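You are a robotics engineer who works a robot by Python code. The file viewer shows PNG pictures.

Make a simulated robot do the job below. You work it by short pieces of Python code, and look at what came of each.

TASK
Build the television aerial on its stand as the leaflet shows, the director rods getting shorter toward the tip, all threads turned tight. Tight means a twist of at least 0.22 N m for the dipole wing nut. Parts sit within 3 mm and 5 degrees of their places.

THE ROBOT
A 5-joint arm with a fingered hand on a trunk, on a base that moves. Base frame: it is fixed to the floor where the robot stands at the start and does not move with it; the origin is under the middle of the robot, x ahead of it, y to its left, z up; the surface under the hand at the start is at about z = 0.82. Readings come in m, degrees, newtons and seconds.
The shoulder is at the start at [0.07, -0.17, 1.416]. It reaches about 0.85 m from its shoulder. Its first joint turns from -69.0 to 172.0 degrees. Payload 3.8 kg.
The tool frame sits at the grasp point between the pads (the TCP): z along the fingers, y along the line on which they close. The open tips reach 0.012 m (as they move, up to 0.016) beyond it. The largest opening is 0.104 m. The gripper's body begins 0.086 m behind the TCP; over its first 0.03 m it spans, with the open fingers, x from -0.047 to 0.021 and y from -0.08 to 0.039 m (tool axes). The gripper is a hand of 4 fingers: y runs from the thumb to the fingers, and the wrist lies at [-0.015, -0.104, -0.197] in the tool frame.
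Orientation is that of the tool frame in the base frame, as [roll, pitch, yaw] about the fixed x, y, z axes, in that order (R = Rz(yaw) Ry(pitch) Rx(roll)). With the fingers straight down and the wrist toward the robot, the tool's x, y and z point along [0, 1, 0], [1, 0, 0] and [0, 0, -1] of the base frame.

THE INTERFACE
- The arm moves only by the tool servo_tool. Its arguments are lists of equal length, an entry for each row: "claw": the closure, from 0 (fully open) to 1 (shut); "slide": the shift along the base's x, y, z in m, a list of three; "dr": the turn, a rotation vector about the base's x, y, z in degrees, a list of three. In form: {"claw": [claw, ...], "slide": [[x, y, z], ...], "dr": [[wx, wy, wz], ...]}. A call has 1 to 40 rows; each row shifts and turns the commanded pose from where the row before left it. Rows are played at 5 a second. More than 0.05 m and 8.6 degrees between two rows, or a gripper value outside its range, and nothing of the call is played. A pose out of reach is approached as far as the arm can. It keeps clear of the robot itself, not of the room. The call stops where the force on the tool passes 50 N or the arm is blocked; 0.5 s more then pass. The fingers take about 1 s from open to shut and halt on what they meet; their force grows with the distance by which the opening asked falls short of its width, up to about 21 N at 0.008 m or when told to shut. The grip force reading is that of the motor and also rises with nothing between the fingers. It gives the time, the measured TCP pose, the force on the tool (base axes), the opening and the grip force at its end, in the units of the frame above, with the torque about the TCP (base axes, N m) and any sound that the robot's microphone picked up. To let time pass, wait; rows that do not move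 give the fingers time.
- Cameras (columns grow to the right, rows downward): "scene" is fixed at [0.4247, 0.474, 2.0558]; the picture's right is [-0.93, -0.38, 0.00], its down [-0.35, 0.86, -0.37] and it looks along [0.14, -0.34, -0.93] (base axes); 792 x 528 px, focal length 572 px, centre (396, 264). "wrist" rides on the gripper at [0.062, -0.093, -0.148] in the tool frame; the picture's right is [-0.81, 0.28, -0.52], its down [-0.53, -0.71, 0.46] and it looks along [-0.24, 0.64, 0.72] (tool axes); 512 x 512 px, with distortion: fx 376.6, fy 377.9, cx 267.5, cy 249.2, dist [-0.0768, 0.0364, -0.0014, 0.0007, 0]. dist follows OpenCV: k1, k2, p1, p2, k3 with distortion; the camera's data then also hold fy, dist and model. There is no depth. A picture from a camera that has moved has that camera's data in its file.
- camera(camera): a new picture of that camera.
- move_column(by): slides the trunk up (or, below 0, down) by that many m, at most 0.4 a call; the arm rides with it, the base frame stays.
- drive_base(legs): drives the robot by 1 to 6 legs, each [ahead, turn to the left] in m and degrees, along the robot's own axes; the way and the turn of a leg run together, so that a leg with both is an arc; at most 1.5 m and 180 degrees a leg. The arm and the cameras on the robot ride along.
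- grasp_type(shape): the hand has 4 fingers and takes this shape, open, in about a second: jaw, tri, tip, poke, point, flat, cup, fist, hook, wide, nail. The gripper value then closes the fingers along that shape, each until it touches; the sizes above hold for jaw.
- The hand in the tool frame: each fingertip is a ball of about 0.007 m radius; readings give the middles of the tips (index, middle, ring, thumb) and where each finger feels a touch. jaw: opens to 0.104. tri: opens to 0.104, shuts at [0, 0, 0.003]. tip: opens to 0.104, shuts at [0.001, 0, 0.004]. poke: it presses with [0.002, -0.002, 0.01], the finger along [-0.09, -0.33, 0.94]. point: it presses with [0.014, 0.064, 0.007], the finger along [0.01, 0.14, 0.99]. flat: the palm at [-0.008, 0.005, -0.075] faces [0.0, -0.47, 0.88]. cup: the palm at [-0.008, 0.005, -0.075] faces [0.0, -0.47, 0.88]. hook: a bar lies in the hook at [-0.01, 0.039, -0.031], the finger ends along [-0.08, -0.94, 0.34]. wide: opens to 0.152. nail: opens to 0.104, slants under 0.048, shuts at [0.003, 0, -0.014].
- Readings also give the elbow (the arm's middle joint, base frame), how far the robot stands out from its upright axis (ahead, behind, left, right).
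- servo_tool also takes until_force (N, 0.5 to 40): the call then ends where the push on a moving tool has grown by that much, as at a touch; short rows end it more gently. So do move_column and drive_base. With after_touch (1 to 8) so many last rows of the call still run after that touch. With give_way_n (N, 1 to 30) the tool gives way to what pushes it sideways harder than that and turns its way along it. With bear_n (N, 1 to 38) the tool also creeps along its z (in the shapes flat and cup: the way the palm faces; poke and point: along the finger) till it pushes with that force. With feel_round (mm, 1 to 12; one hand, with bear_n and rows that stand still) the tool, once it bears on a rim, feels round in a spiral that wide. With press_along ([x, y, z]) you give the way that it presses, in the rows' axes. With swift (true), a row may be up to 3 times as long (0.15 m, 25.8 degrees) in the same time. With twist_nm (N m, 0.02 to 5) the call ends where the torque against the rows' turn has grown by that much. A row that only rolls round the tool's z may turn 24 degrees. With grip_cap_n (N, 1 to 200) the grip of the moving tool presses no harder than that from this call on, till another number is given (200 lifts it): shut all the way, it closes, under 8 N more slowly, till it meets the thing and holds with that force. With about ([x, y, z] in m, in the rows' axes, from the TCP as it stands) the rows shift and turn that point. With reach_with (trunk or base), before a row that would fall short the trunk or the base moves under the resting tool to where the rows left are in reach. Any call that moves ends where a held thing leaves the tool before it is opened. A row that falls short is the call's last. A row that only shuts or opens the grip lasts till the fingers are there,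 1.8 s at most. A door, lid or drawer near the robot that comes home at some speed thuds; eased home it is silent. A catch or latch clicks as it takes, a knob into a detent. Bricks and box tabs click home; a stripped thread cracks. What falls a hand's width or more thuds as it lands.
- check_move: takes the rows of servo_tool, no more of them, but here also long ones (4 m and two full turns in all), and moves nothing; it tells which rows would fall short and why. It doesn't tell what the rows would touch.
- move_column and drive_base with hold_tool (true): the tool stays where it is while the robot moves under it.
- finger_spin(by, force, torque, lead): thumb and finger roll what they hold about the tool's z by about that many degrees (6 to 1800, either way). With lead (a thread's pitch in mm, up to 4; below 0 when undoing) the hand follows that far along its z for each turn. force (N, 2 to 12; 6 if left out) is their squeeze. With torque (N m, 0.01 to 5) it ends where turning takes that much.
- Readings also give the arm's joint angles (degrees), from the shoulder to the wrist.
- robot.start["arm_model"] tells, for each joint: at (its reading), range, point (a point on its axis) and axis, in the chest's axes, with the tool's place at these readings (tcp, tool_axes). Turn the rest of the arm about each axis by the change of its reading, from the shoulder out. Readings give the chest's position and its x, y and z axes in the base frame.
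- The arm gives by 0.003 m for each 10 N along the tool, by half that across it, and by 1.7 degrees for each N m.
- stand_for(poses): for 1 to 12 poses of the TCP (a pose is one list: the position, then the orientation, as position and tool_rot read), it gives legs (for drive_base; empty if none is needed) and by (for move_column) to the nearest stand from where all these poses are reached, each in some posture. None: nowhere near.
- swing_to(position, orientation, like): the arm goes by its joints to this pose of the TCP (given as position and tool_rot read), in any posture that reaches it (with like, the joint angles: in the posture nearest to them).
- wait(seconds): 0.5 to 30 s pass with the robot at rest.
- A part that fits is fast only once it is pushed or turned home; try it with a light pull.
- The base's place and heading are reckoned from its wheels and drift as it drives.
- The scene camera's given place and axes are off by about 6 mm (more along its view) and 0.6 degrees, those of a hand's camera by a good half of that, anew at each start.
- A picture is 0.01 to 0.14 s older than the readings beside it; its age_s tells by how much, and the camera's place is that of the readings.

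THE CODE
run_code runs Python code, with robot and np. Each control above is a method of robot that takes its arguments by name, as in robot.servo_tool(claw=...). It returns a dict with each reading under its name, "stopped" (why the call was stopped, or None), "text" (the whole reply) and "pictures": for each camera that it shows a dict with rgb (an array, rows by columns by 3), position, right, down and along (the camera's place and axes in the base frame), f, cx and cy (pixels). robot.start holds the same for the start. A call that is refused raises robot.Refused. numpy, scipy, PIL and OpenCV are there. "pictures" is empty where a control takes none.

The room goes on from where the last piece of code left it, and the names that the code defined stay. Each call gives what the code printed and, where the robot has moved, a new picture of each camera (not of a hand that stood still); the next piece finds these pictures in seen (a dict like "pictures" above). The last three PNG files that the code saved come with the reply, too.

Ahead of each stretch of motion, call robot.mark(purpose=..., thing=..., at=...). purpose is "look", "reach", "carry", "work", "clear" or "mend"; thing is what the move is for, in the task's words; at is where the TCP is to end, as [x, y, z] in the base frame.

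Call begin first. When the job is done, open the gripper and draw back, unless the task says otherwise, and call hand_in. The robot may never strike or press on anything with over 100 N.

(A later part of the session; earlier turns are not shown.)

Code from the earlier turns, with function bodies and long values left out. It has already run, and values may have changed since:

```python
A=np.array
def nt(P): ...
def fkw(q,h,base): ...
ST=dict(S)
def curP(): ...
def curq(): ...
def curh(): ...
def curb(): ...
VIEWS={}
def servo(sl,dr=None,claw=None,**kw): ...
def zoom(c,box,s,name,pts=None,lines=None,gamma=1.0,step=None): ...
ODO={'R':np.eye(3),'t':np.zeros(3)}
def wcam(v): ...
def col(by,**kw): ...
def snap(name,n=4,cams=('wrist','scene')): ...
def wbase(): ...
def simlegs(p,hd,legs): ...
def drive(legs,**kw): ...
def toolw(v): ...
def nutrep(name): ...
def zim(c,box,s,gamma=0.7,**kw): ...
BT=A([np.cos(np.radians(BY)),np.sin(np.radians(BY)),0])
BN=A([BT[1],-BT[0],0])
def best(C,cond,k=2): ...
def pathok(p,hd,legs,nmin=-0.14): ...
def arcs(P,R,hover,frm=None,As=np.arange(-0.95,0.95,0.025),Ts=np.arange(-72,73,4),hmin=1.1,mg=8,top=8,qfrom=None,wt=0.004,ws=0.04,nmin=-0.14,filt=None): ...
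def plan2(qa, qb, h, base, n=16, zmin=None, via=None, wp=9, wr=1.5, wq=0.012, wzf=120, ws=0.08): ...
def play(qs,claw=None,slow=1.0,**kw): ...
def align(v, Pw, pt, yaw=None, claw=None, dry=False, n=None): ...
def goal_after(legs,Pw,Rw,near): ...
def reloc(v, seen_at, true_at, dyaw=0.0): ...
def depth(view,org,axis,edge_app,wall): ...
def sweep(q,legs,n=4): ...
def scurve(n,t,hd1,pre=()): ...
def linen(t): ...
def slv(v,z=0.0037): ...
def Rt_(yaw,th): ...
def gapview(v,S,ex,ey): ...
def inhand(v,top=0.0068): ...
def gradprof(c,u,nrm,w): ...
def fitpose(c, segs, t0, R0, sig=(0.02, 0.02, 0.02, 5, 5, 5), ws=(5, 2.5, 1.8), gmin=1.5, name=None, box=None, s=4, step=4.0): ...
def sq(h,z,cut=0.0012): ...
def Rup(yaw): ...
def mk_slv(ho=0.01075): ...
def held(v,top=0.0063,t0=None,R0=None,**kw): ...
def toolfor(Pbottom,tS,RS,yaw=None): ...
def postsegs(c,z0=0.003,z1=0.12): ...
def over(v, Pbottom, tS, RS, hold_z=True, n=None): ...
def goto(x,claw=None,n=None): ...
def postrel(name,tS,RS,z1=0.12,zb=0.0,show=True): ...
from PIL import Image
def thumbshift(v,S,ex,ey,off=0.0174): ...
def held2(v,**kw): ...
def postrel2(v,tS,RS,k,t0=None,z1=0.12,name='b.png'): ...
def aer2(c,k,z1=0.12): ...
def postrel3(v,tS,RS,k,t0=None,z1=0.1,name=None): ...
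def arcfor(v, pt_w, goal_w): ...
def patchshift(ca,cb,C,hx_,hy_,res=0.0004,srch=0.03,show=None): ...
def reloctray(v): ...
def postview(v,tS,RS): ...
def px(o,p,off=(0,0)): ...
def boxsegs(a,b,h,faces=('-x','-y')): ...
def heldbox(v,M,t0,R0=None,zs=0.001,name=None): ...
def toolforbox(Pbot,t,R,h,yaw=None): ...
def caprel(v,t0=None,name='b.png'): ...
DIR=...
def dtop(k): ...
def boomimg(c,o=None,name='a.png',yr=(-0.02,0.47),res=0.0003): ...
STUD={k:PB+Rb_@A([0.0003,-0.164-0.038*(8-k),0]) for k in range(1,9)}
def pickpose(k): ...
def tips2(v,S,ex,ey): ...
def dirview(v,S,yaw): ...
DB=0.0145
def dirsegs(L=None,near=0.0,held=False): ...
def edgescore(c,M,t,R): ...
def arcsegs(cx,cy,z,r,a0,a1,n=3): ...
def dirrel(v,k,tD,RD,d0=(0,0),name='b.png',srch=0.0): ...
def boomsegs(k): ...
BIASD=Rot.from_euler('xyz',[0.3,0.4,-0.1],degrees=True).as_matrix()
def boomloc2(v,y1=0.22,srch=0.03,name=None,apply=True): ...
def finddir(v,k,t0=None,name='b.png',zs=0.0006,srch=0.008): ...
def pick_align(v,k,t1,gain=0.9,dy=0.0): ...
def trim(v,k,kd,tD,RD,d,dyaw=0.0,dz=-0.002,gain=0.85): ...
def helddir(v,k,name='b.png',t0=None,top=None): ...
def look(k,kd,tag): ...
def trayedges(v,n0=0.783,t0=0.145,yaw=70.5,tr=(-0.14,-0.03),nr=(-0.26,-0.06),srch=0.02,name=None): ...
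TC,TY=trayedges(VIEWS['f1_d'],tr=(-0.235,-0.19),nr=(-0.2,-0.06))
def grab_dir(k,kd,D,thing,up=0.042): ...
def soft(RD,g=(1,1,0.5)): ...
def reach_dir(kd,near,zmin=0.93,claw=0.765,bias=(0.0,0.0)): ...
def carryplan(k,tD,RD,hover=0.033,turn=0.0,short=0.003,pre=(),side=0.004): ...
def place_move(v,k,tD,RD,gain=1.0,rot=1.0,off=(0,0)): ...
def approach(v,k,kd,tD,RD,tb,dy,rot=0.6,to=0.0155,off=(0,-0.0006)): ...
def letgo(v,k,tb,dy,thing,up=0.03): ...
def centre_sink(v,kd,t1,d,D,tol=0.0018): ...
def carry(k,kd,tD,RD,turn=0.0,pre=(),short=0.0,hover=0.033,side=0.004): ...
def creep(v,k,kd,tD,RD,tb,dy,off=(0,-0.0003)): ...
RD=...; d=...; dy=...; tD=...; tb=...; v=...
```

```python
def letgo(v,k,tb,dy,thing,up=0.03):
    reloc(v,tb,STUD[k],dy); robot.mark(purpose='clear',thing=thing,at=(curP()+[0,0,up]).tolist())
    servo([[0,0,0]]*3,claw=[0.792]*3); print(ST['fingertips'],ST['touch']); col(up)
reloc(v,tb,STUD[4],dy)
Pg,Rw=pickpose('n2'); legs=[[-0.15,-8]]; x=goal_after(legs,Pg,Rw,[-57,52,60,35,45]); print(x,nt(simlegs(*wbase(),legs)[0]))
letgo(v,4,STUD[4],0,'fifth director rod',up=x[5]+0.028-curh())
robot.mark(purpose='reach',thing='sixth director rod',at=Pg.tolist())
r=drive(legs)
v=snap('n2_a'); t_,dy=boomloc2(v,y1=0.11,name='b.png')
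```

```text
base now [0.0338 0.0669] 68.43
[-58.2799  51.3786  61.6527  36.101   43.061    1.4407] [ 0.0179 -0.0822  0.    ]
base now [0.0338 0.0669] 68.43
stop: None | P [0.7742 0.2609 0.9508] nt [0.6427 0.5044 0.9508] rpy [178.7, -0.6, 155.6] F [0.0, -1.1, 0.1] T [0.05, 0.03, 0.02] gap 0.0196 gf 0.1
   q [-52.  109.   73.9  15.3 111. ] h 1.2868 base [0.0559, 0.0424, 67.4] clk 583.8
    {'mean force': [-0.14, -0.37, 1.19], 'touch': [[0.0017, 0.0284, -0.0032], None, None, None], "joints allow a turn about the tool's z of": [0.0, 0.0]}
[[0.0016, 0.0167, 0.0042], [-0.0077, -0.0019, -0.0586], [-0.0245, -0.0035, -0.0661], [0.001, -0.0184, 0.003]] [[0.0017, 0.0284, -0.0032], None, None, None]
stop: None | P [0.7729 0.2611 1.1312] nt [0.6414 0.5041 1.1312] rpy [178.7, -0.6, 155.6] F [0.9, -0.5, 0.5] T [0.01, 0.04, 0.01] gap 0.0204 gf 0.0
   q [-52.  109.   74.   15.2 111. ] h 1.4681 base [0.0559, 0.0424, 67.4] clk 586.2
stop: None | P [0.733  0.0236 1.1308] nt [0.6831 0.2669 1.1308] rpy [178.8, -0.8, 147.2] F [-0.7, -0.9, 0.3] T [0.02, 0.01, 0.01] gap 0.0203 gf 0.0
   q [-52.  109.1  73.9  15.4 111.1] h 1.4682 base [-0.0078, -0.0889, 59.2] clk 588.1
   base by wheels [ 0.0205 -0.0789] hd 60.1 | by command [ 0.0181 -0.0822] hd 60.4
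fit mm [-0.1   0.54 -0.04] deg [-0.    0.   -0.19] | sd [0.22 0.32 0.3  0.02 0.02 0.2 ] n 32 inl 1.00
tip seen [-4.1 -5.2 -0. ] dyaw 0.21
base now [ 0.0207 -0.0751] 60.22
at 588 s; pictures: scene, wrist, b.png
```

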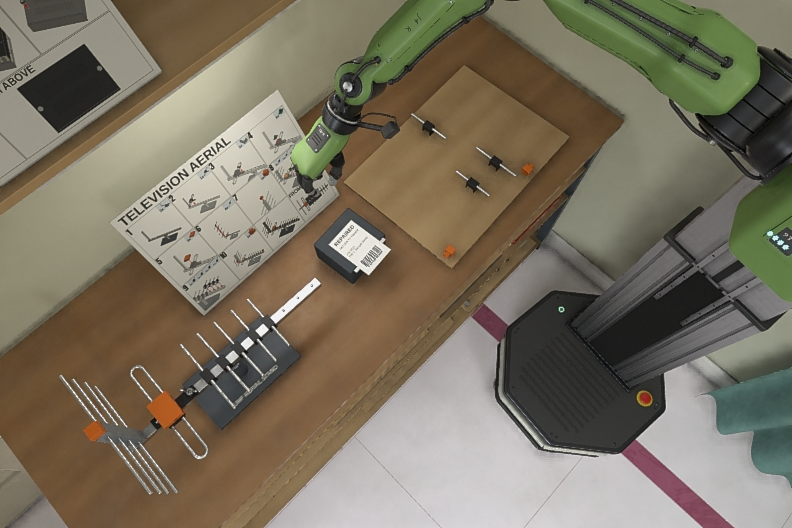

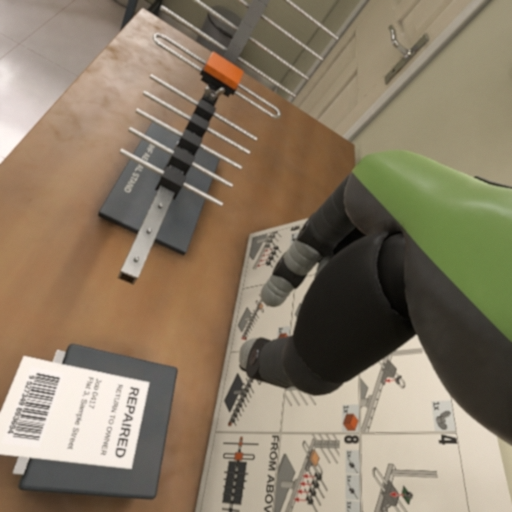

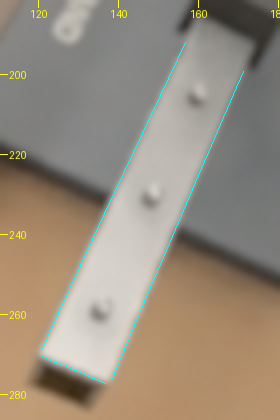

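```python
v,t1,d,D=reach_dir('n2',[-58,52,60,36,43],claw=0.71,bias=(-0.0045,0.0045))
```

```text
[-58.5143  50.7476  62.6101  35.3776  42.2408   1.4434] 1.4682
stop: None | P [ 0.4611 -0.3184  0.8783] nt [ 0.5409 -0.1462  0.8783] rpy [179.9, -0.4, 159.7] F [0.6, 0.1, -0.8] T [0.01, 0.01, -0.02] gap 0.029 gf 0.0
   q [-58.8  50.8  62.9  35.6  42.3] h 1.4667 base [-0.0077, -0.0888, 59.2] clk 592.6
    {"joints allow a turn about the tool's z of": [0.0, 0.0]}
fit mm [-0.49  0.13  0.16] deg [-0.    0.   -0.32] | sd [0.2  0.32 0.54 0.05 0.05 0.53] n 24 inl 1.00
seen [-3.5  1.1  0.2] yaw 70.2
index, thumb rel top [[-3.3, 24.8, 18.6], [-3.7, -20.2, 18.7]] yaw/lean [70.7  0.4]
at 593 s; pictures: scene, wrist, b.png
```

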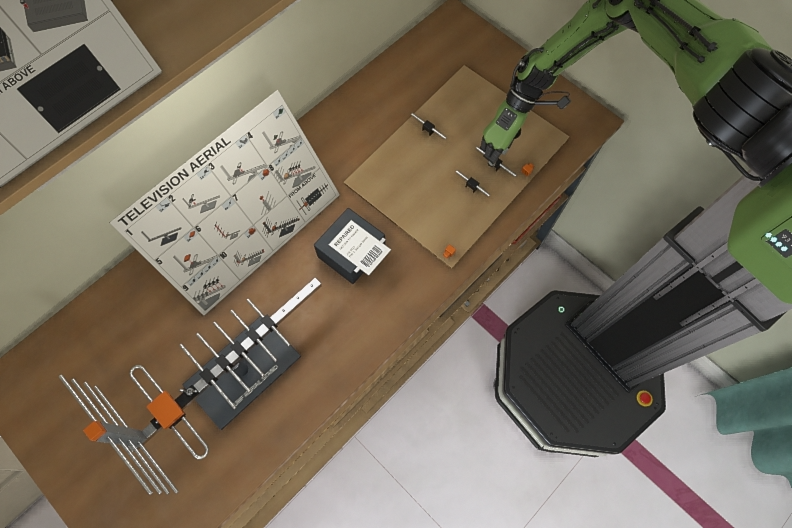

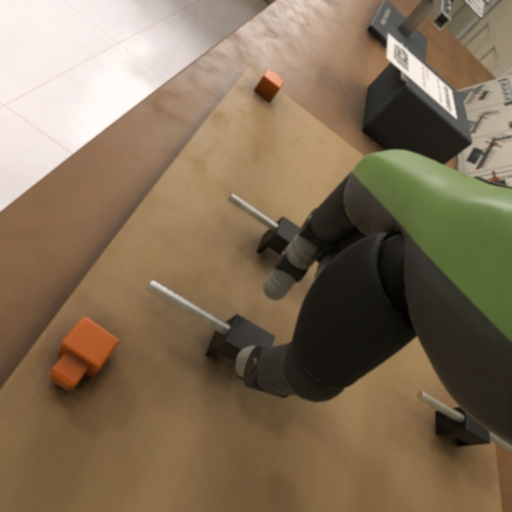

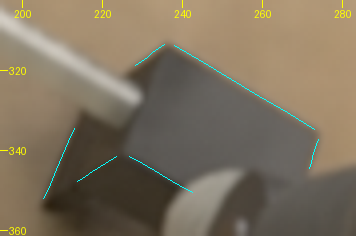

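```python
v,t1,D=centre_sink(v,'n2',t1,d,D)
assert -0.0068<D[:,2].mean()<-0.004 and abs(D[:,0].mean())<0.003
v,tD,RD=grab_dir(3,'n2',D,'sixth director rod',up=0.036)
legs,x=carryplan(3,tD,soft(RD,(0.4,1,0.5)),turn=0,pre=[[0.07,8.5]],short=0.005,side=0.006); sweep(x,legs)
```

```text
base now [ 0.0232 -0.0766] 60.22
yaw/lean [(np.float64(69.7), np.float64(0.3)), (np.float64(69.7), np.float64(0.2)), (np.float64(69.7), np.float64(0.2)), (np.float64(69.7), np.float64(0.2))] max dq 0.5
stop: None | P [ 0.4615 -0.3231  0.878 ] nt [ 0.5429 -0.1505  0.878 ] rpy [-179.8, 0.1, 159.7] F [0.2, 0.4, 1.6] T [-0.02, 0.02, 0.01] gap 0.029 gf 0.1
   q [-58.8  50.9  62.4  35.7  42.2] h 1.4667 base [-0.0077, -0.0888, 59.2] clk 593.4
    {"joints allow a turn about the tool's z of": [0.0, 0.0]}
fit mm [0.36 0.11 0.  ] deg [-0.    0.   -0.25] | sd [0.2  0.32 0.53 0.05 0.05 0.52] n 24 inl 1.00
seen [-1.6  0.1  0.2] yaw 70.3
index, thumb rel top [[-0.0, 21.7, 19.1], [-0.5, -23.3, 19.4]] yaw/lean [70.7  0.1]
stop: None | P [ 0.4617 -0.3234  0.854 ] nt [ 0.5432 -0.1507  0.854 ] rpy [-179.8, 0.2, 159.6] F [-0.5, 0.1, 0.1] T [0.01, 0.01, 0.02] gap 0.029 gf 0.1
   q [-58.6  50.8  62.2  35.6  42.1] h 1.4447 base [-0.0077, -0.0888, 59.2] clk 595.3
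fit mm [-0.32 -0.33  0.04] deg [-0.    0.   -0.39] | sd [0.2  0.34 0.51 0.05 0.05 0.46] n 26 inl 0.96
seen [ 0.  -0.2  0.2] yaw 70.1
index, thumb rel top [[0.7, 21.6, -4.2], [0.1, -23.4, -3.8]] yaw/lean [70.5  0.3]
by TCP -0.005199999999999982
stop: None | P [ 0.4622 -0.3219  0.8538] nt [ 0.5431 -0.1492  0.8538] rpy [-179.9, 0.2, 159.5] F [0.0, -0.7, 0.4] T [0.0, -0.01, 0.02] gap 0.0146 gf 10.2
   q [-58.4  50.6  62.1  35.6  41.9] h 1.4448 base [-0.0077, -0.0888, 59.2] clk 597.6
    {'mean force': [0.1, 0.02, 0.04], 'touch': [[0.0013, 0.0068, 0.004], None, None, [0.0002, -0.0114, 0.002]], "joints allow a turn about the tool's z of": [0.0, 0.0]}
stop: None | P [ 0.463  -0.3227  0.8893] nt [ 0.5442 -0.1496  0.8893] rpy [-179.8, -0.1, 159.7] F [-0.7, -0.3, 0.0] T [-0.01, 0.01, -0.01] gap 0.0146 gf 10.1
   q [-58.8  51.   62.4  35.7  42.3] h 1.4781 base [-0.0077, -0.0888, 59.2] clk 598.7
    {'touch': [[0.0014, 0.007, 0.0048], None, None, [0.0007, -0.0116, 0.0024]]}
[[0.001, 0.0126, 0.0036], [-0.0069, -0.0023, -0.0589], [-0.0254, -0.0035, -0.0661], [-0.0004, -0.017, 0.002]] [[0.0014, 0.007, 0.0048], None, None, [0.0007, -0.0116, 0.0024]]
   in hand: top [-0.8 -1.7  1.9] tilt [-3.  -0.7  1.8] scores [39.3, 39.3, 30.4, 27.3, 26.3, 25.3]
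[[0.07, 8.5], [0.228, 0.0]] [-51.568  75.608  74.721  13.766  78.073   1.479] base [0.038 0.221] 68.7
sweep [[0.651, 0.09, 0.983], [0.647, 0.13, 0.983], [0.642, 0.171, 0.983], [0.635, 0.211, 0.983], [0.627, 0.25, 0.983], [0.627, 0.25, 0.983], [0.628, 0.307, 0.983], [0.63, 0.364, 0.983], [0.632, 0.421, 0.983], [0.634, 0.478, 0.983]]
at 599 s; pictures: scene, wrist, b.png
```

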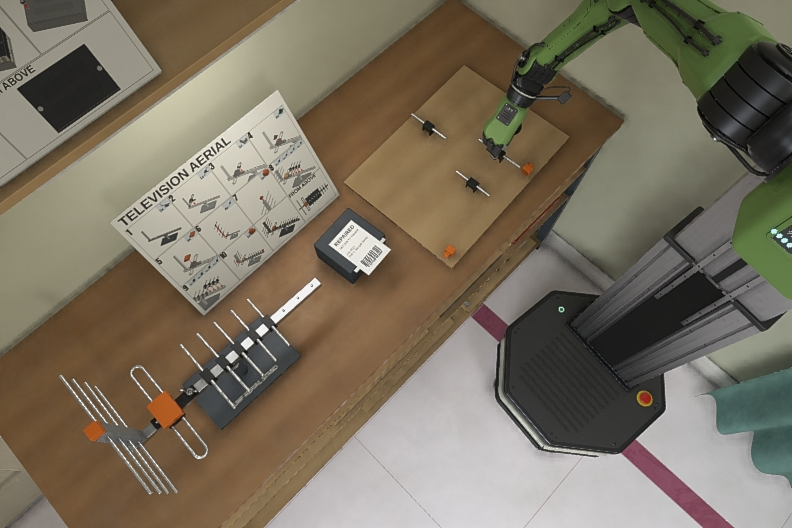

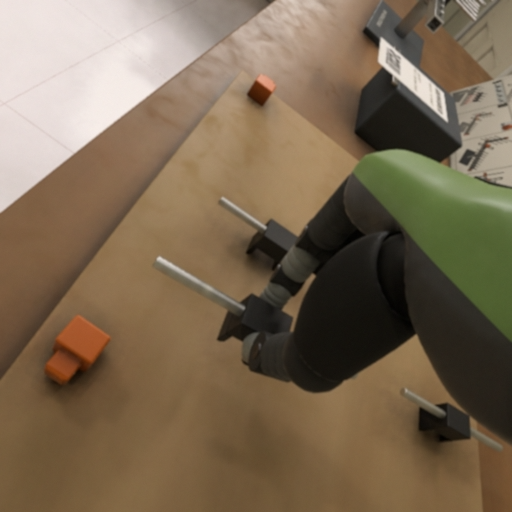

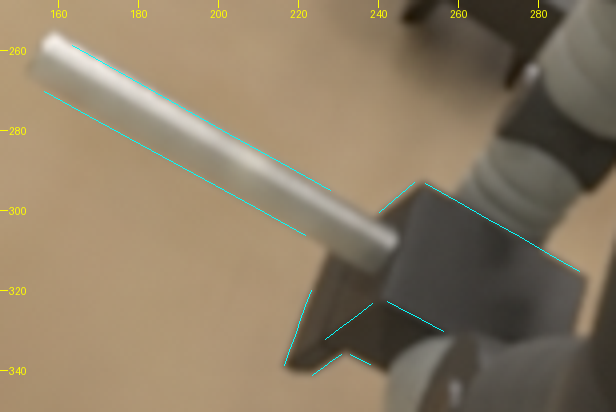

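```python
v,tD,RD,tb,dy,d=carry(3,'n2',tD,soft(RD,(0.4,1,0.5)),turn=0,pre=[[0.07,8.5]],short=0.005,side=0.006)
print(tb,dy,d)
```

```text
[[0.07, 8.5], [0.228, 0.0]] [-51.568  75.608  74.721  13.766  78.073   1.479] base [0.038 0.221] 68.7
stop: None | P [ 0.6427 -0.1534  0.9847] nt [0.657  0.0699 0.9847] rpy [178.6, -0.3, 146.0] F [-0.5, -0.5, -0.9] T [-0.02, -0.05, -0.03] gap 0.0147 gf 9.3
   q [-51.1  75.1  74.5  13.7  77.7] h 1.4809 base [-0.0077, -0.0888, 59.2] clk 601.1
    {'touch': [[0.0017, 0.0069, 0.0034], None, None, [0.0, -0.011, 0.0027]], "joints allow a turn about the tool's z of": [0.0, 0.0]}
stop: None | P [0.7592 0.2143 0.9852] nt [0.6441 0.4554 0.9852] rpy [178.4, -0.4, 154.4] F [0.1, -0.5, 0.6] T [0.02, 0.0, 0.0] gap 0.0147 gf 10.1
   q [-51.2  75.   74.3  13.9  77.6] h 1.4811 base [0.1104, 0.1892, 67.6] clk 603.5
    {'touch': [[0.0007, 0.007, 0.0038], None, None, [-0.0004, -0.0115, 0.0025]]}
   base by wheels [0.0355 0.2208] hd 68.5 | by command [0.0383 0.2211] hd 68.7
   in hand: top [-0.9 -2.1  2.1] tilt [-1.4 -0.7  0.9] scores [42.3, 42.3, 35.1, 33.5, 29.1, 28.4]
fit mm [ 0.23  0.54 -1.13] deg [ 0.    0.01 -0.1 ] | sd [0.21 0.12 0.48 0.05 0.05 0.13] n 55 inl 1.00
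stud seen [ 4.6  2.1 -1.1] | clip seat rel stud [ 3.9 -7.7 34.2] tilt [ 0.5  0.1 -0.3]
[0.7572 0.2452 0.9375] -0.09919112871834557 [ 0.0039 -0.0077  0.0342]
at 604 s; pictures: scene, wrist, c.png, b.png
```

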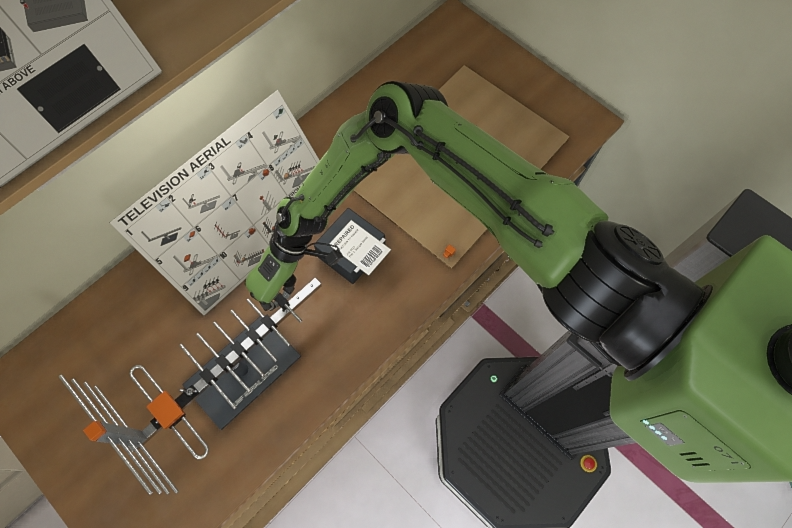

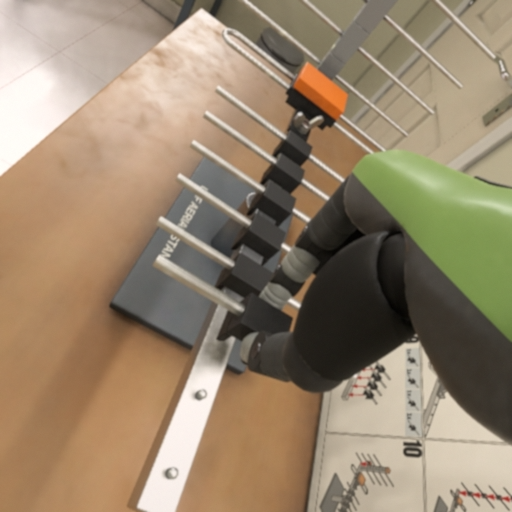

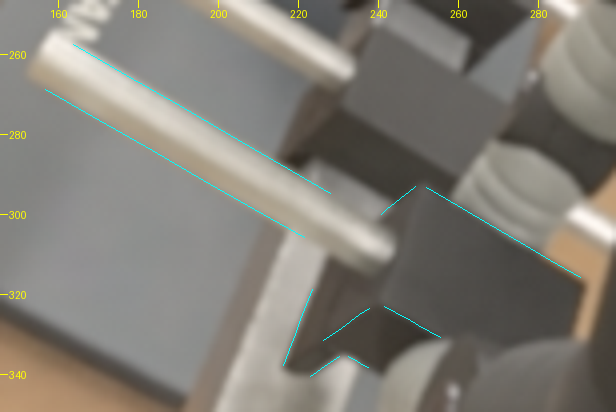

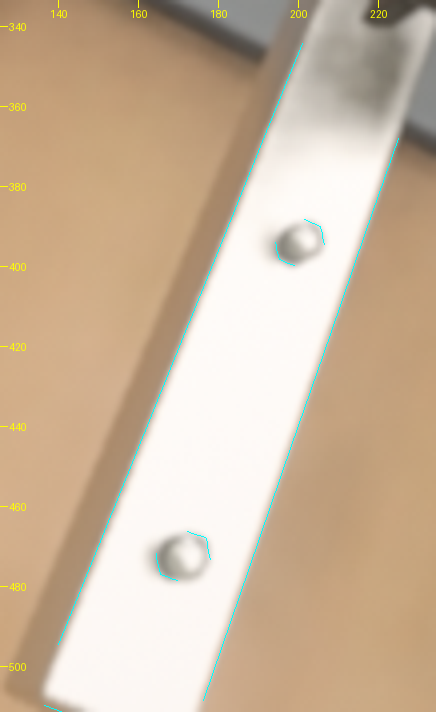

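```python
import inspect
v,tD,RD,tb,dy,d=approach(v,3,'n2',tD,RD,tb,dy)
```

```text
base now [0.034  0.2182] 68.82
shift [ -3.9   7.2 -33.1] turn [-0.3 -0.   0.2] q [-51.53  76.26  75.6   12.7   78.71   1.44] rise of the hand 0.0038
stop: None | P [0.7605 0.2266 0.9885] nt [0.6412 0.4675 0.9885] rpy [178.6, -0.4, 154.6] F [0.5, -0.1, -0.6] T [-0.01, 0.0, -0.01] gap 0.0147 gf 10.2
   q [-51.3  76.1  75.5  12.8  78.7] h 1.4801 base [0.1104, 0.1891, 67.6] clk 604.4
    {'touch': [[0.0009, 0.007, 0.0033], None, None, [-0.0002, -0.0104, 0.0031]], "joints allow a turn about the tool's z of": [0.0, 0.0]}
stop: None | P [0.7598 0.226  0.9671] nt [0.6408 0.4667 0.9671] rpy [178.7, -0.3, 154.5] F [0.7, 0.4, -0.5] T [0.01, 0.0, 0.0] gap 0.0147 gf 10.4
   q [-51.3  76.   75.4  12.9  78.6] h 1.4581 base [0.1104, 0.1891, 67.6] clk 605.3
    {'touch': [[0.0004, 0.0064, 0.0046], None, None, [0.0002, -0.0115, 0.0028]]}
   in hand: top [-1.  -2.1  2.1] tilt [-1.2 -0.9  0.8] scores [35.0, 35.0, 28.5, 28.1, 25.4, 24.4]
fit mm [ 0.1  -0.28 -0.05] deg [-0.    0.01  0.22] | sd [0.21 0.09 0.41 0.05 0.05 0.13] n 56 inl 1.00
stud seen [ 0.7  1.  -0.1] | clip seat rel stud [ 0.1  1.2 16.9] tilt [ 0.4 -0.3 -0.3]
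at 605 s; pictures: scene, wrist, c.png, b.png
```

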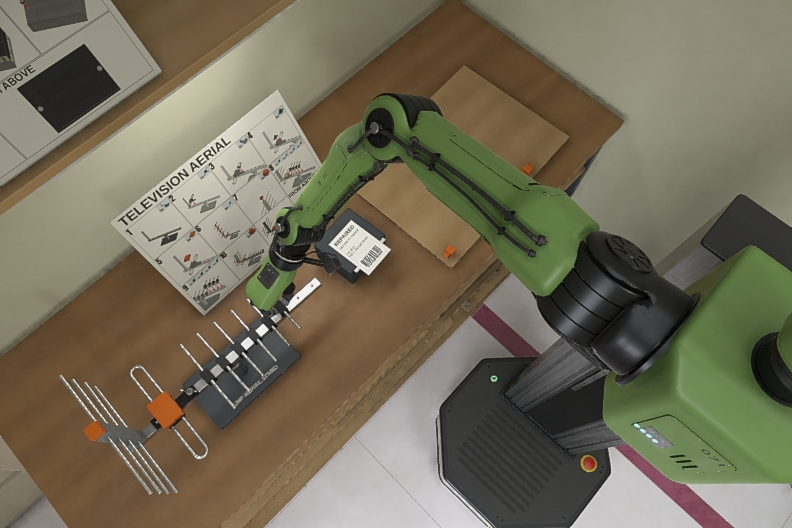

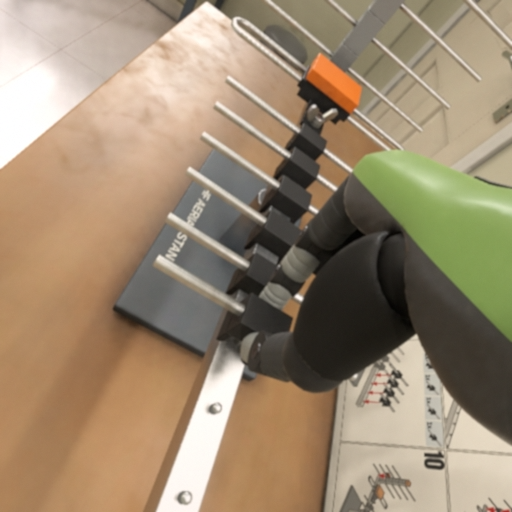

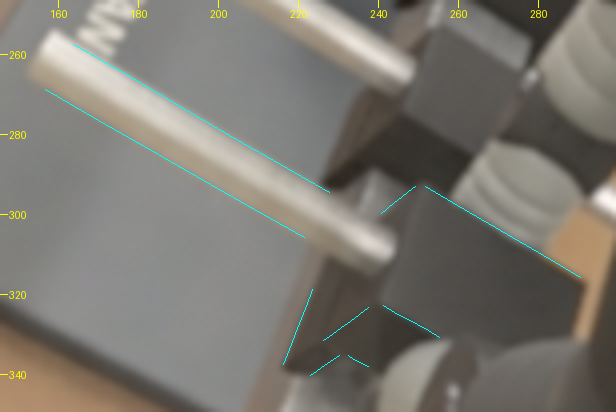

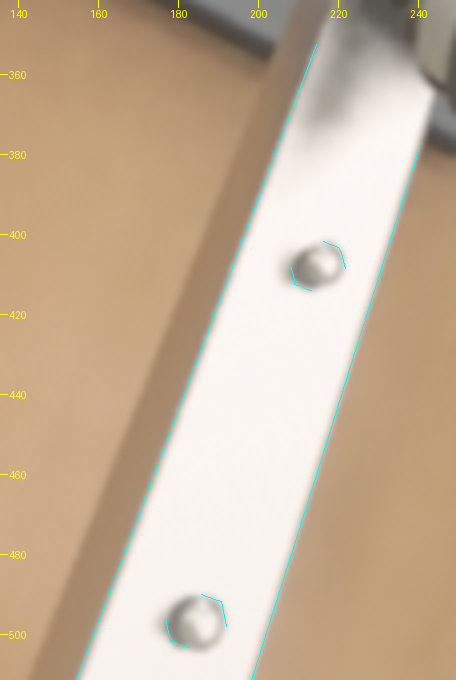

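```python
v,tD,RD,tb,dy,d=creep(v,3,'n2',tD,RD,tb,dy)
if abs(d[0])<0.0016 and -0.0014<d[1]<0.0008:
    robot.mark(purpose='work',thing='sixth director rod',at=(curP()-[0,0,0.017]).tolist())
    r=col(-0.019,until_force=4.5)
    v,tD,RD,tb,dy,d=look(3,'n2','j')
```

```text
base now [0.0314 0.2228] 68.6
[-0.0018  0.0286]
stop: None | P [0.7596 0.2236 0.968 ] nt [0.6414 0.4643 0.968 ] rpy [178.7, -0.3, 154.5] F [0.4, -0.5, 0.2] T [0.0, -0.01, 0.01] gap 0.0147 gf 10.0
   q [-51.2  76.   75.5  12.9  78.6] h 1.4588 base [0.1126, 0.181, 67.7] clk 606.0
    {'touch': [[0.0012, 0.0078, 0.0037], None, None, [-0.0006, -0.011, 0.003]]}
   base by wheels [0.0321 0.2212] hd 68.6 | by command [0.0313 0.221 ] hd 68.6
   in hand: top [-1.  -2.1  2.1] tilt [-1.1 -0.8  0.8] scores [34.5, 34.4, 28.9, 28.2, 24.7, 23.7]
fit mm [-0.03 -0.04 -0.91] deg [-0.    0.01  0.09] | sd [0.21 0.09 0.41 0.05 0.05 0.13] n 56 inl 1.00
stud seen [-0.8 -0.1 -0.9] | clip seat rel stud [ 0.   0.3 16.3] tilt [ 0.6 -0.2 -0.5]
stop: the force on the tool changed by as much as was asked; the commanded pose is now the measured one | P [0.7601 0.2237 0.9565] nt [0.6418 0.4646 0.9565] rpy [178.7, -0.3, 154.5] F [0.2, 0.8, -0.7] T [0.01, 0.0, 0.0] gap 0.0153 gf 9.8
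   q [-51.3  76.   75.4  13.   78.6] h 1.4487 base [0.1126, 0.1811, 67.7] clk 607.5
    {'touch': [[0.0015, 0.0066, 0.0044], None, None, [0.0, -0.0103, 0.0027]]}
   in hand: top [-0.9 -2.3  2.1] tilt [-1.7  1.9  0.4] scores [38.5, 38.4, 38.1, 31.9, 29.9, 20.7]
fit mm [ 0.4   0.17 -0.08] deg [-0.    0.01 -0.09] | sd [0.21 0.09 0.38 0.05 0.05 0.13] n 57 inl 1.00
stud seen [-1.8  0.1 -0.1] | clip seat rel stud [-0.3 -0.3  6.1] tilt [ 0.   2.7 -0.8]
at 607 s; pictures: scene, wrist, c.png
```

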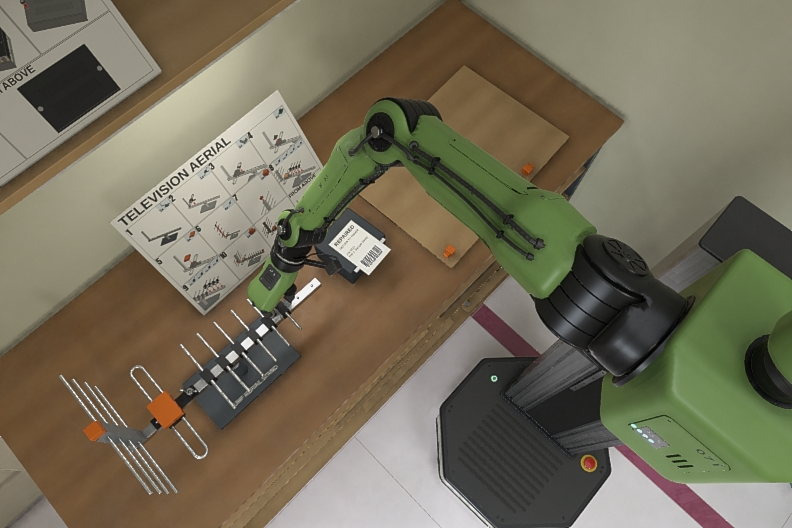

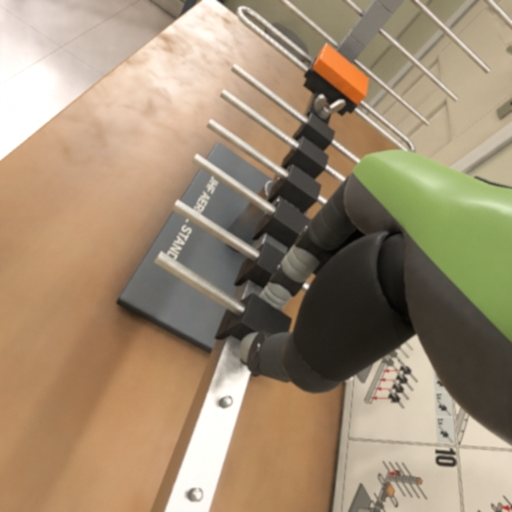

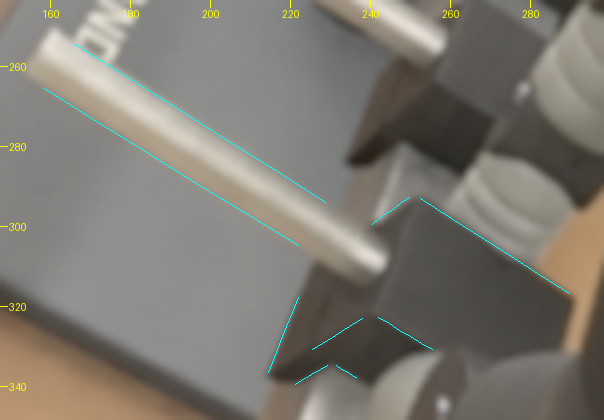

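```python
ims=[]
for key in ['f4_i','f4_j','n2_i','n2_j']:
    c=wcam(VIEWS[key]); zoom(c,(195,270,305,380),4.2,'t.png',gamma=0.6); ims.append(Image.open('t.png').copy())
W=Image.new('RGB',(924,924))
for i,im in enumerate(ims): W.paste(im,((i%2)*462,(i//2)*462))
W.save('a.png')
```

```text
at 607 s; pictures: t.png, a.png
```

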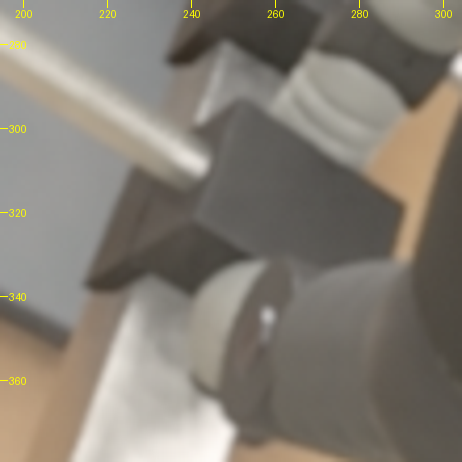

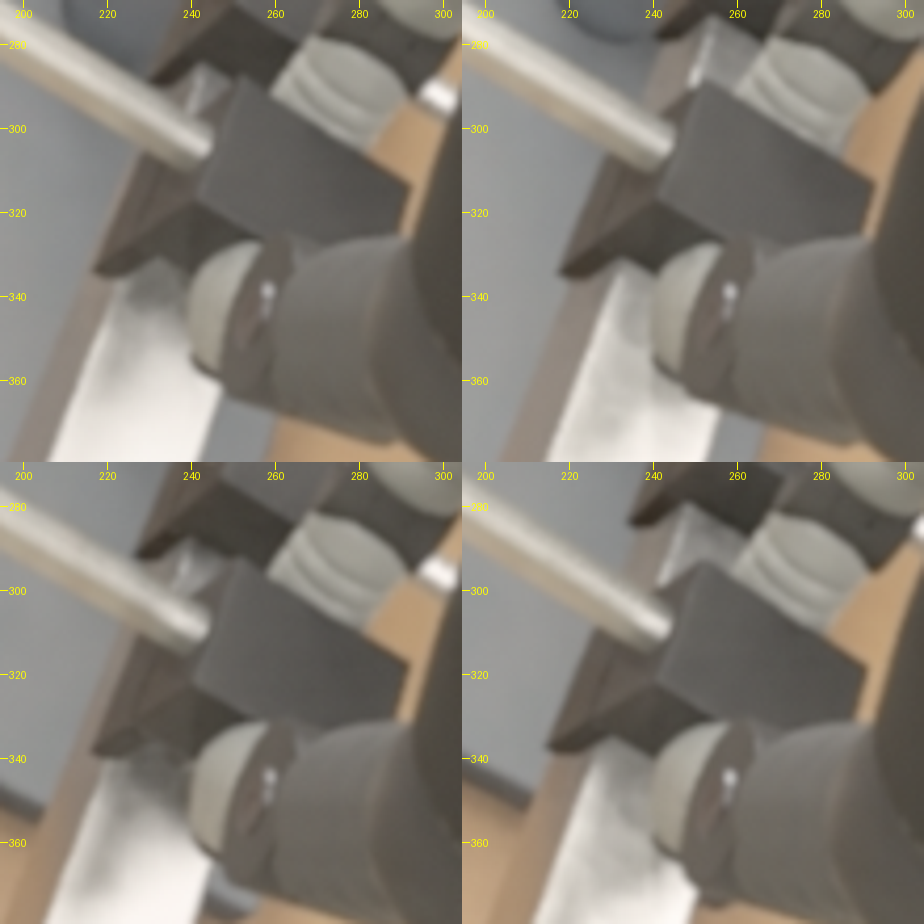

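```python
import io,contextlib
for kd,k in (('f1',8),('n3',7),('f3',6),('n1',5),('f4',4),('n2',3)):
    for key in [x for x in VIEWS if x.startswith(kd+'_') and x[-1] in 'hijklm']:
        buf=io.StringIO()
        try:
            with contextlib.redirect_stdout(buf):
                vv=VIEWS[key]; t_,R_=helddir(vv,kd,name=None); R_=R_@BIASD; a,b,dd=dirrel(vv,k,t_,R_,srch=0.006,name=None)
            print(key,(dd*1000).round(1),buf.getvalue().split('tilt')[-1].strip())
        except Exception as e: print(key,e)
```

```text
f1_h [-0.1  0.9 15.7] [-0.9 -0.1  0.3]
f1_i [0.9 1.7 6.2] [-2.   0.8  0.3]
f1_j [0.2 0.  6.4] [-1.4  0.4  0. ]
f1_k [0.3 0.7 0.6] [0.8 0.2 0.1]
n3_h [ 2.1 -0.2 16.2] [ 1.5 -0.7  3. ]
n3_i [ 0.1 -1.3 13.2] [ 0.9 -0.6  1.6]
n3_j [-0.1  0.1  1.7] [0.5 0.3 0.9]
f3_h [ 0.8 -1.  16. ] [ 0.4 -0.4 -1. ]
f3_j [0.2 0.6 0.8] [0.8 0.1 1.2]
n1_h [ 1.2 -0.7 15.6] [0.6 0.  0.1]
n1_j [0.4 0.6 0.2] [ 0.4  0.2 -0.6]
f4_h [-1.4  1.1 16.5] [-0.2  0.4 -0.4]
f4_i [-0.8  0.3 15.7] [-0.1  0.6 -0.7]
f4_j [-0.2  0.   1.4] [ 0. -0. -0.]
n2_h [ 0.1  1.2 16.8] [ 0.4 -0.3 -0.4]
n2_i [ 0.   0.3 16.3] [ 0.6 -0.2 -0.5]
n2_j [-0.3 -0.3  6. ] [ 0.   2.7 -0.8]
at 607 s; pictures: none, as the robot has not moved
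```

```python
r=col(-0.0085,until_force=5); print(r.get('sound'), [l for l in r['text'].split('\n') if 'sound' in l or 'hear' in l])
v,tD,RD,tb,dy,d=look(3,'n2','k')
```

```text
stop: the force on the tool changed by as much as was asked; the commanded pose is now the measured one | P [0.7599 0.2245 0.9513] nt [0.6414 0.4653 0.9513] rpy [178.6, -0.2, 154.5] F [-1.9, -0.5, 3.8] T [-0.01, 0.0, -0.02] gap 0.0161 gf 10.0
   q [-51.3  76.1  75.4  12.9  78.7] h 1.4422 base [0.1126, 0.1811, 67.7] clk 608.7
    {'touch': [[0.0006, 0.0077, 0.0034], None, None, [0.0008, -0.0108, 0.0035]], 'heard': 'snap'}
None ['heard: snap']
   in hand: top [-1.  -2.   2.1] tilt [-1.9 -0.8  0.7] scores [39.0, 38.9, 32.7, 30.7, 29.7, 24.8]
fit mm [ 0.25 -0.1  -0.59] deg [-0.    0.01 -0.05] | sd [0.2  0.09 0.35 0.05 0.05 0.12] n 58 inl 1.00
stud seen [ 0.2 -0.2 -0.6] | clip seat rel stud [-0.1  0.1  1.3] tilt [-0.2 -0.2 -0.5]
at 609 s; pictures: scene, wrist, c.png
```

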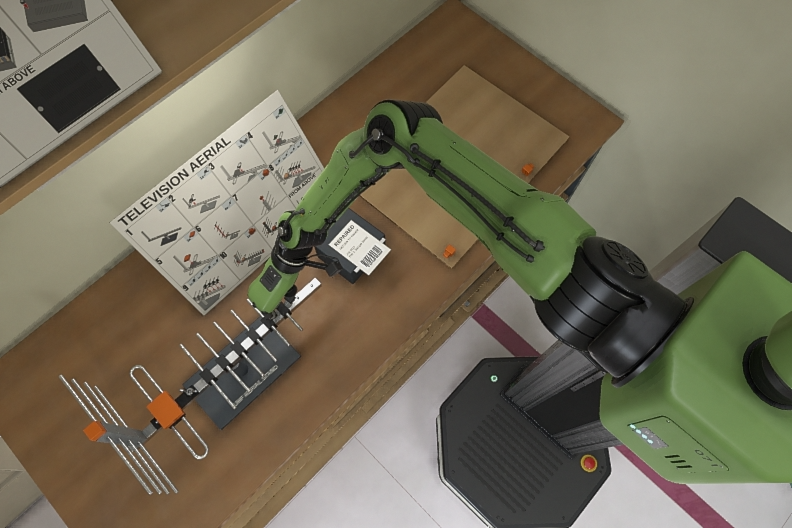

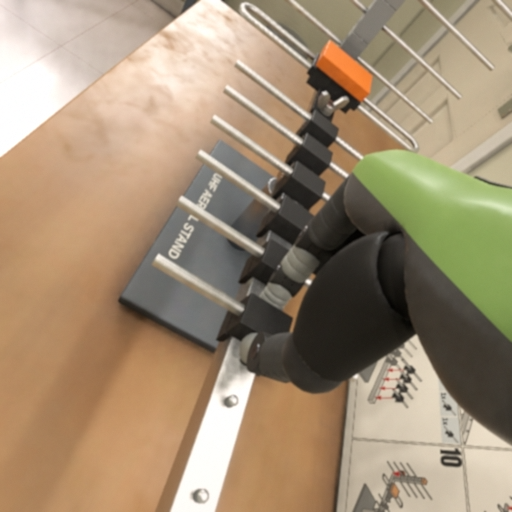

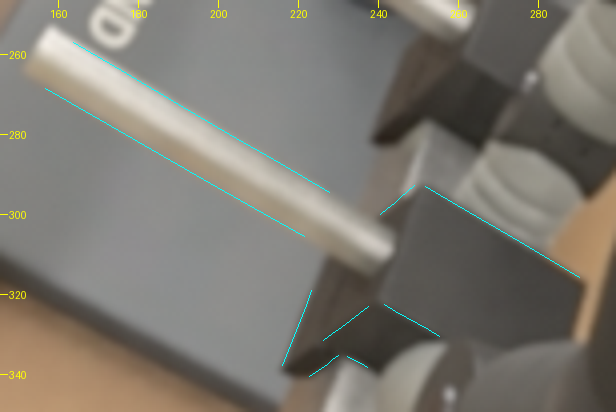

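```python
reloc(v,tb,STUD[3],dy)
print(DIR['f2'],DIR['n4'],DIR['f4'],DIR['f3'],wbase(),curh())
```

```text
base now [0.0307 0.2215] 68.67
(0.733, -0.1006, 74.2, 0.11) (0.5487, -0.047, 70.5, 0.102) (0.7225, -0.172, 70.7, 0.132) (0.6955, -0.1302, 69.0, 0.152) (array([0.1029, 0.1985, 0.    ]), np.float64(68.67249396737807)) 1.4422
at 609 s; pictures: none, as the robot has not moved
```

```python
Pg,Rw=pickpose('f2')
p0,h0=wbase(); print(nt(p0),h0)
for legs in ([[-0.24,2],[-0.06,-20]],[[-0.25,2],[-0.05,-18]],[[-0.24,1],[-0.06,-16]],[[-0.25,2],[-0.06,-16]],[[-0.22,2],[-0.06,-18]],[[-0.25,3],[-0.055,-20]]):
    p,hd=simlegs(p0,h0,legs); pm,hm=simlegs(p0,h0,legs[:1])
    try: x=goal_after(legs,Pg,Rw,[-58,51,50,35,42])
    except ValueError: x=None
    print(legs,nt(pm)[:2].round(3),nt(p)[:2].round(3),round(hd,1),None if x is None else x.round(2))
```

```text
[0.0307 0.2215 0.    ] 68.67249396737807
[[-0.24, 2], [-0.06, -20]] [ 0.027 -0.019] [ 0.017 -0.077] 50.7 [-56.76  84.38  41.86  62.13  65.05   1.25]
[[-0.25, 2], [-0.05, -18]] [ 0.027 -0.029] [ 0.019 -0.078] 52.7 [-56.85  81.79  40.15  62.76  64.1    1.25]
[[-0.24, 1], [-0.06, -16]] [ 0.025 -0.018] [ 0.016 -0.078] 53.7 [-56.74  81.04  37.82  64.53  64.19   1.25]
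[[-0.25, 2], [-0.06, -16]] [ 0.027 -0.029] [ 0.019 -0.088] 54.7 [-56.66  80.19  38.86  62.93  64.17   1.26]
[[-0.22, 2], [-0.06, -18]] [0.028 0.001] [ 0.018 -0.058] 52.7 [-57.1   80.7   36.78  66.16  62.99   1.25]
[[-0.25, 3], [-0.055, -20]] [ 0.029 -0.029] [ 0.021 -0.083] 51.7 [-56.8   83.12  42.47  60.98  64.61   1.26]
at 609 s; pictures: none, as the robot has not moved
```

```python
letgo(v,3,tb,dy,'sixth director rod',up=0.03)
robot.mark(purpose='reach',thing='seventh director rod',at=Pg.tolist())
drive([[-0.25,2],[-0.05,-18]])
v=snap('f2_a')
```

```text
base now [0.0308 0.2212] 68.72
stop: None | P [0.7612 0.2252 0.9512] nt [0.6424 0.4664 0.9512] rpy [178.5, -0.4, 154.5] F [-0.7, -0.2, 0.0] T [0.01, 0.01, 0.03] gap 0.0185 gf 0.0
   q [-51.3  76.1  75.4  12.9  78.7] h 1.4435 base [0.1126, 0.1811, 67.7] clk 610.2
    {'mean force': [-0.66, -0.05, 1.67], "joints allow a turn about the tool's z of": [0.0, 0.0]}
[[0.0007, 0.014, 0.0041], [-0.0069, -0.0023, -0.0589], [-0.0254, -0.0035, -0.0661], [0.0004, -0.019, 0.0032]] [[0.0006, 0.0077, 0.0034], None, None, [0.0008, -0.0108, 0.0035]]
stop: None | P [0.7592 0.2253 0.9796] nt [0.6404 0.4658 0.9796] rpy [178.5, -0.2, 154.5] F [-0.3, 0.9, 1.0] T [0.01, 0.0, -0.05] gap 0.0215 gf 0.0
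   q [-51.2  76.   75.4  12.9  78.6] h 1.4734 base [0.1126, 0.1811, 67.7] clk 611.3
stop: None | P [ 0.6286 -0.2405  0.9816] nt [ 0.6728 -0.0169  0.9816] rpy [178.5, -0.4, 138.9] F [-1.2, -0.3, -0.4] T [-0.01, 0.0, 0.0] gap 0.022 gf 0.0
   q [-51.3  76.2  75.5  12.8  78.8] h 1.4725 base [-0.01, -0.1016, 51.5] clk 614.6
   base by wheels [ 0.0227 -0.0902] hd 53.0 | by command [ 0.0217 -0.0788] hd 52.7
at 615 s; pictures: scene, wrist
```

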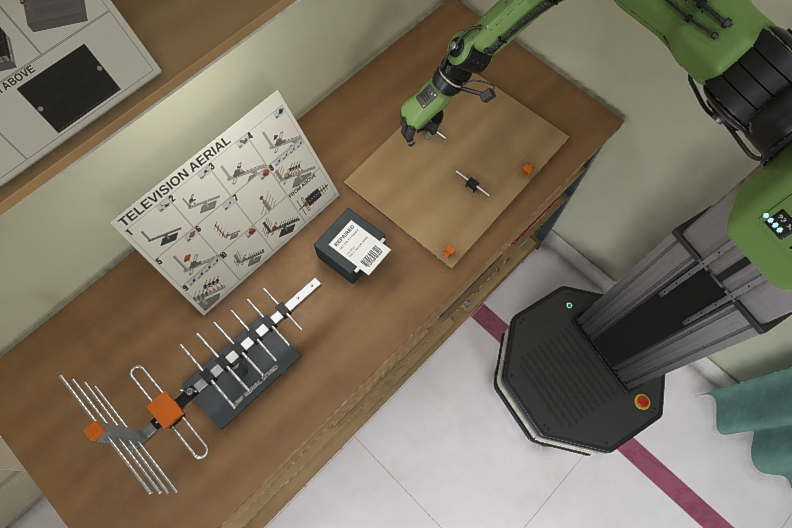

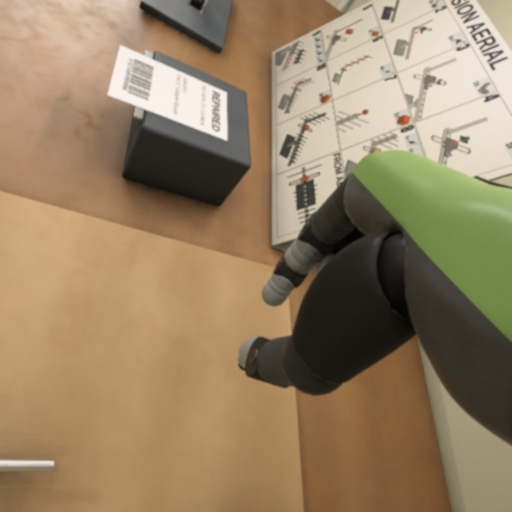

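```python
t_,yw=trayedges(v,*nt(TC)[:2],TY,tr=(-0.21,-0.10),nr=(-0.2,-0.02),name='b.png'); print(nt(TC),TY)
```

```text
fit mm [ 0.25 -0.42 -0.  ] deg [-0.    0.    0.02] | sd [0.32 0.23 0.1  0.02 0.02 0.1 ] n 64 inl 1.00
[0.7912 0.144  0.8295] 70.1
[0.792  0.1474 0.8295] 71.07867719344725
at 615 s; pictures: b.png
```

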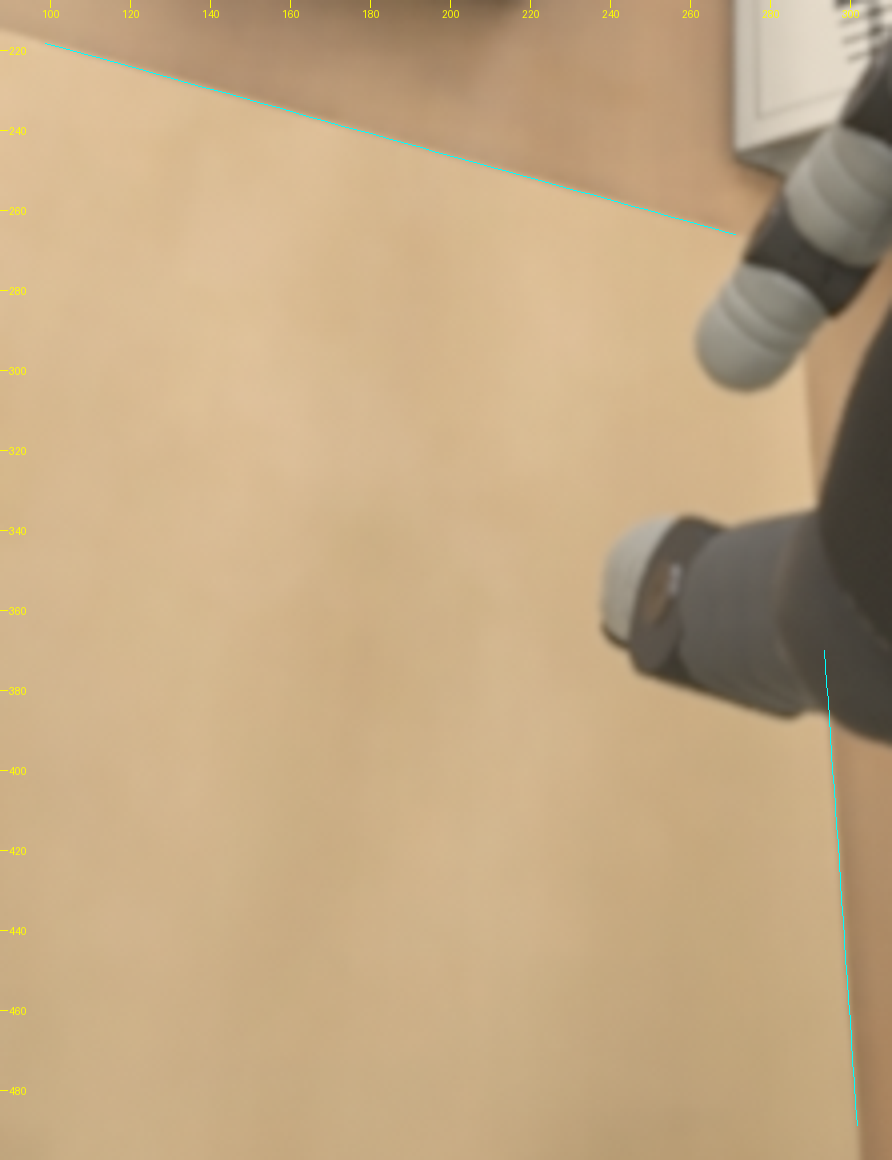

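```python
reloc(v,t_,TC,yw-TY)
Pg,Rw=pickpose('f2'); x=goal_after([],Pg,Rw,[-57,82,40,62,64]); print(x,curh())
Q=plan2(curq(),x[:5],curh(),curb(),zmin=0.93)
for q in Q[::3]:
    p,R,_=fkw(q,curh(),curb()); print(nt(ODO['R']@p+ODO['t']).round(3),q.round(0))
r=play(Q,claw=0.73)
v=snap('f2_b'); t1,R1=finddir(v,'f2',srch=0.009); d,D=pick_align(v,'f2',t1)
```

```text
base now [ 0.0264 -0.0885] 53.7
[-56.8493  80.5217  42.2791  60.0724  63.6904   1.2685] 1.4725
[0.669 0.014 0.981] [-51.  76.  76.  13.  79.]
[ 0.682 -0.007  0.989] [-53.  77.  69.  23.  76.]
[ 0.694 -0.029  1.   ] [-54.  78.  63.  32.  72.]
[ 0.706 -0.05   1.015] [-55.  79.  57.  42.  69.]
[ 0.718 -0.072  1.032] [-56.  80.  50.  50.  67.]
[ 0.729 -0.093  1.051] [-57.  80.  44.  58.  64.]
stop: None | P [ 0.6464 -0.371   1.0589] nt [ 0.7332 -0.1339  1.0589] rpy [179.7, -0.1, 162.2] F [0.0, 0.3, -0.3] T [-0.01, 0.03, -0.01] gap 0.0275 gf 0.0
   q [-56.7  80.3  42.   60.5  63.6] h 1.4732 base [-0.01, -0.1016, 51.5] clk 616.7
    {"joints allow a turn about the tool's z of": [0.0, 0.0]}
fit mm [0.01 0.31 0.05] deg [ 0.    0.   -2.31] | sd [0.21 0.24 0.6  0.05 0.05 0.91] n 17 inl 1.00
seen [1.  2.3 0. ] yaw 71.9
index, thumb rel top [[-1.7, 17.3, 199.1], [0.9, -25.2, 199.8]] yaw/lean [74.2  0.3]
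at 617 s; pictures: scene, wrist, b.png
```

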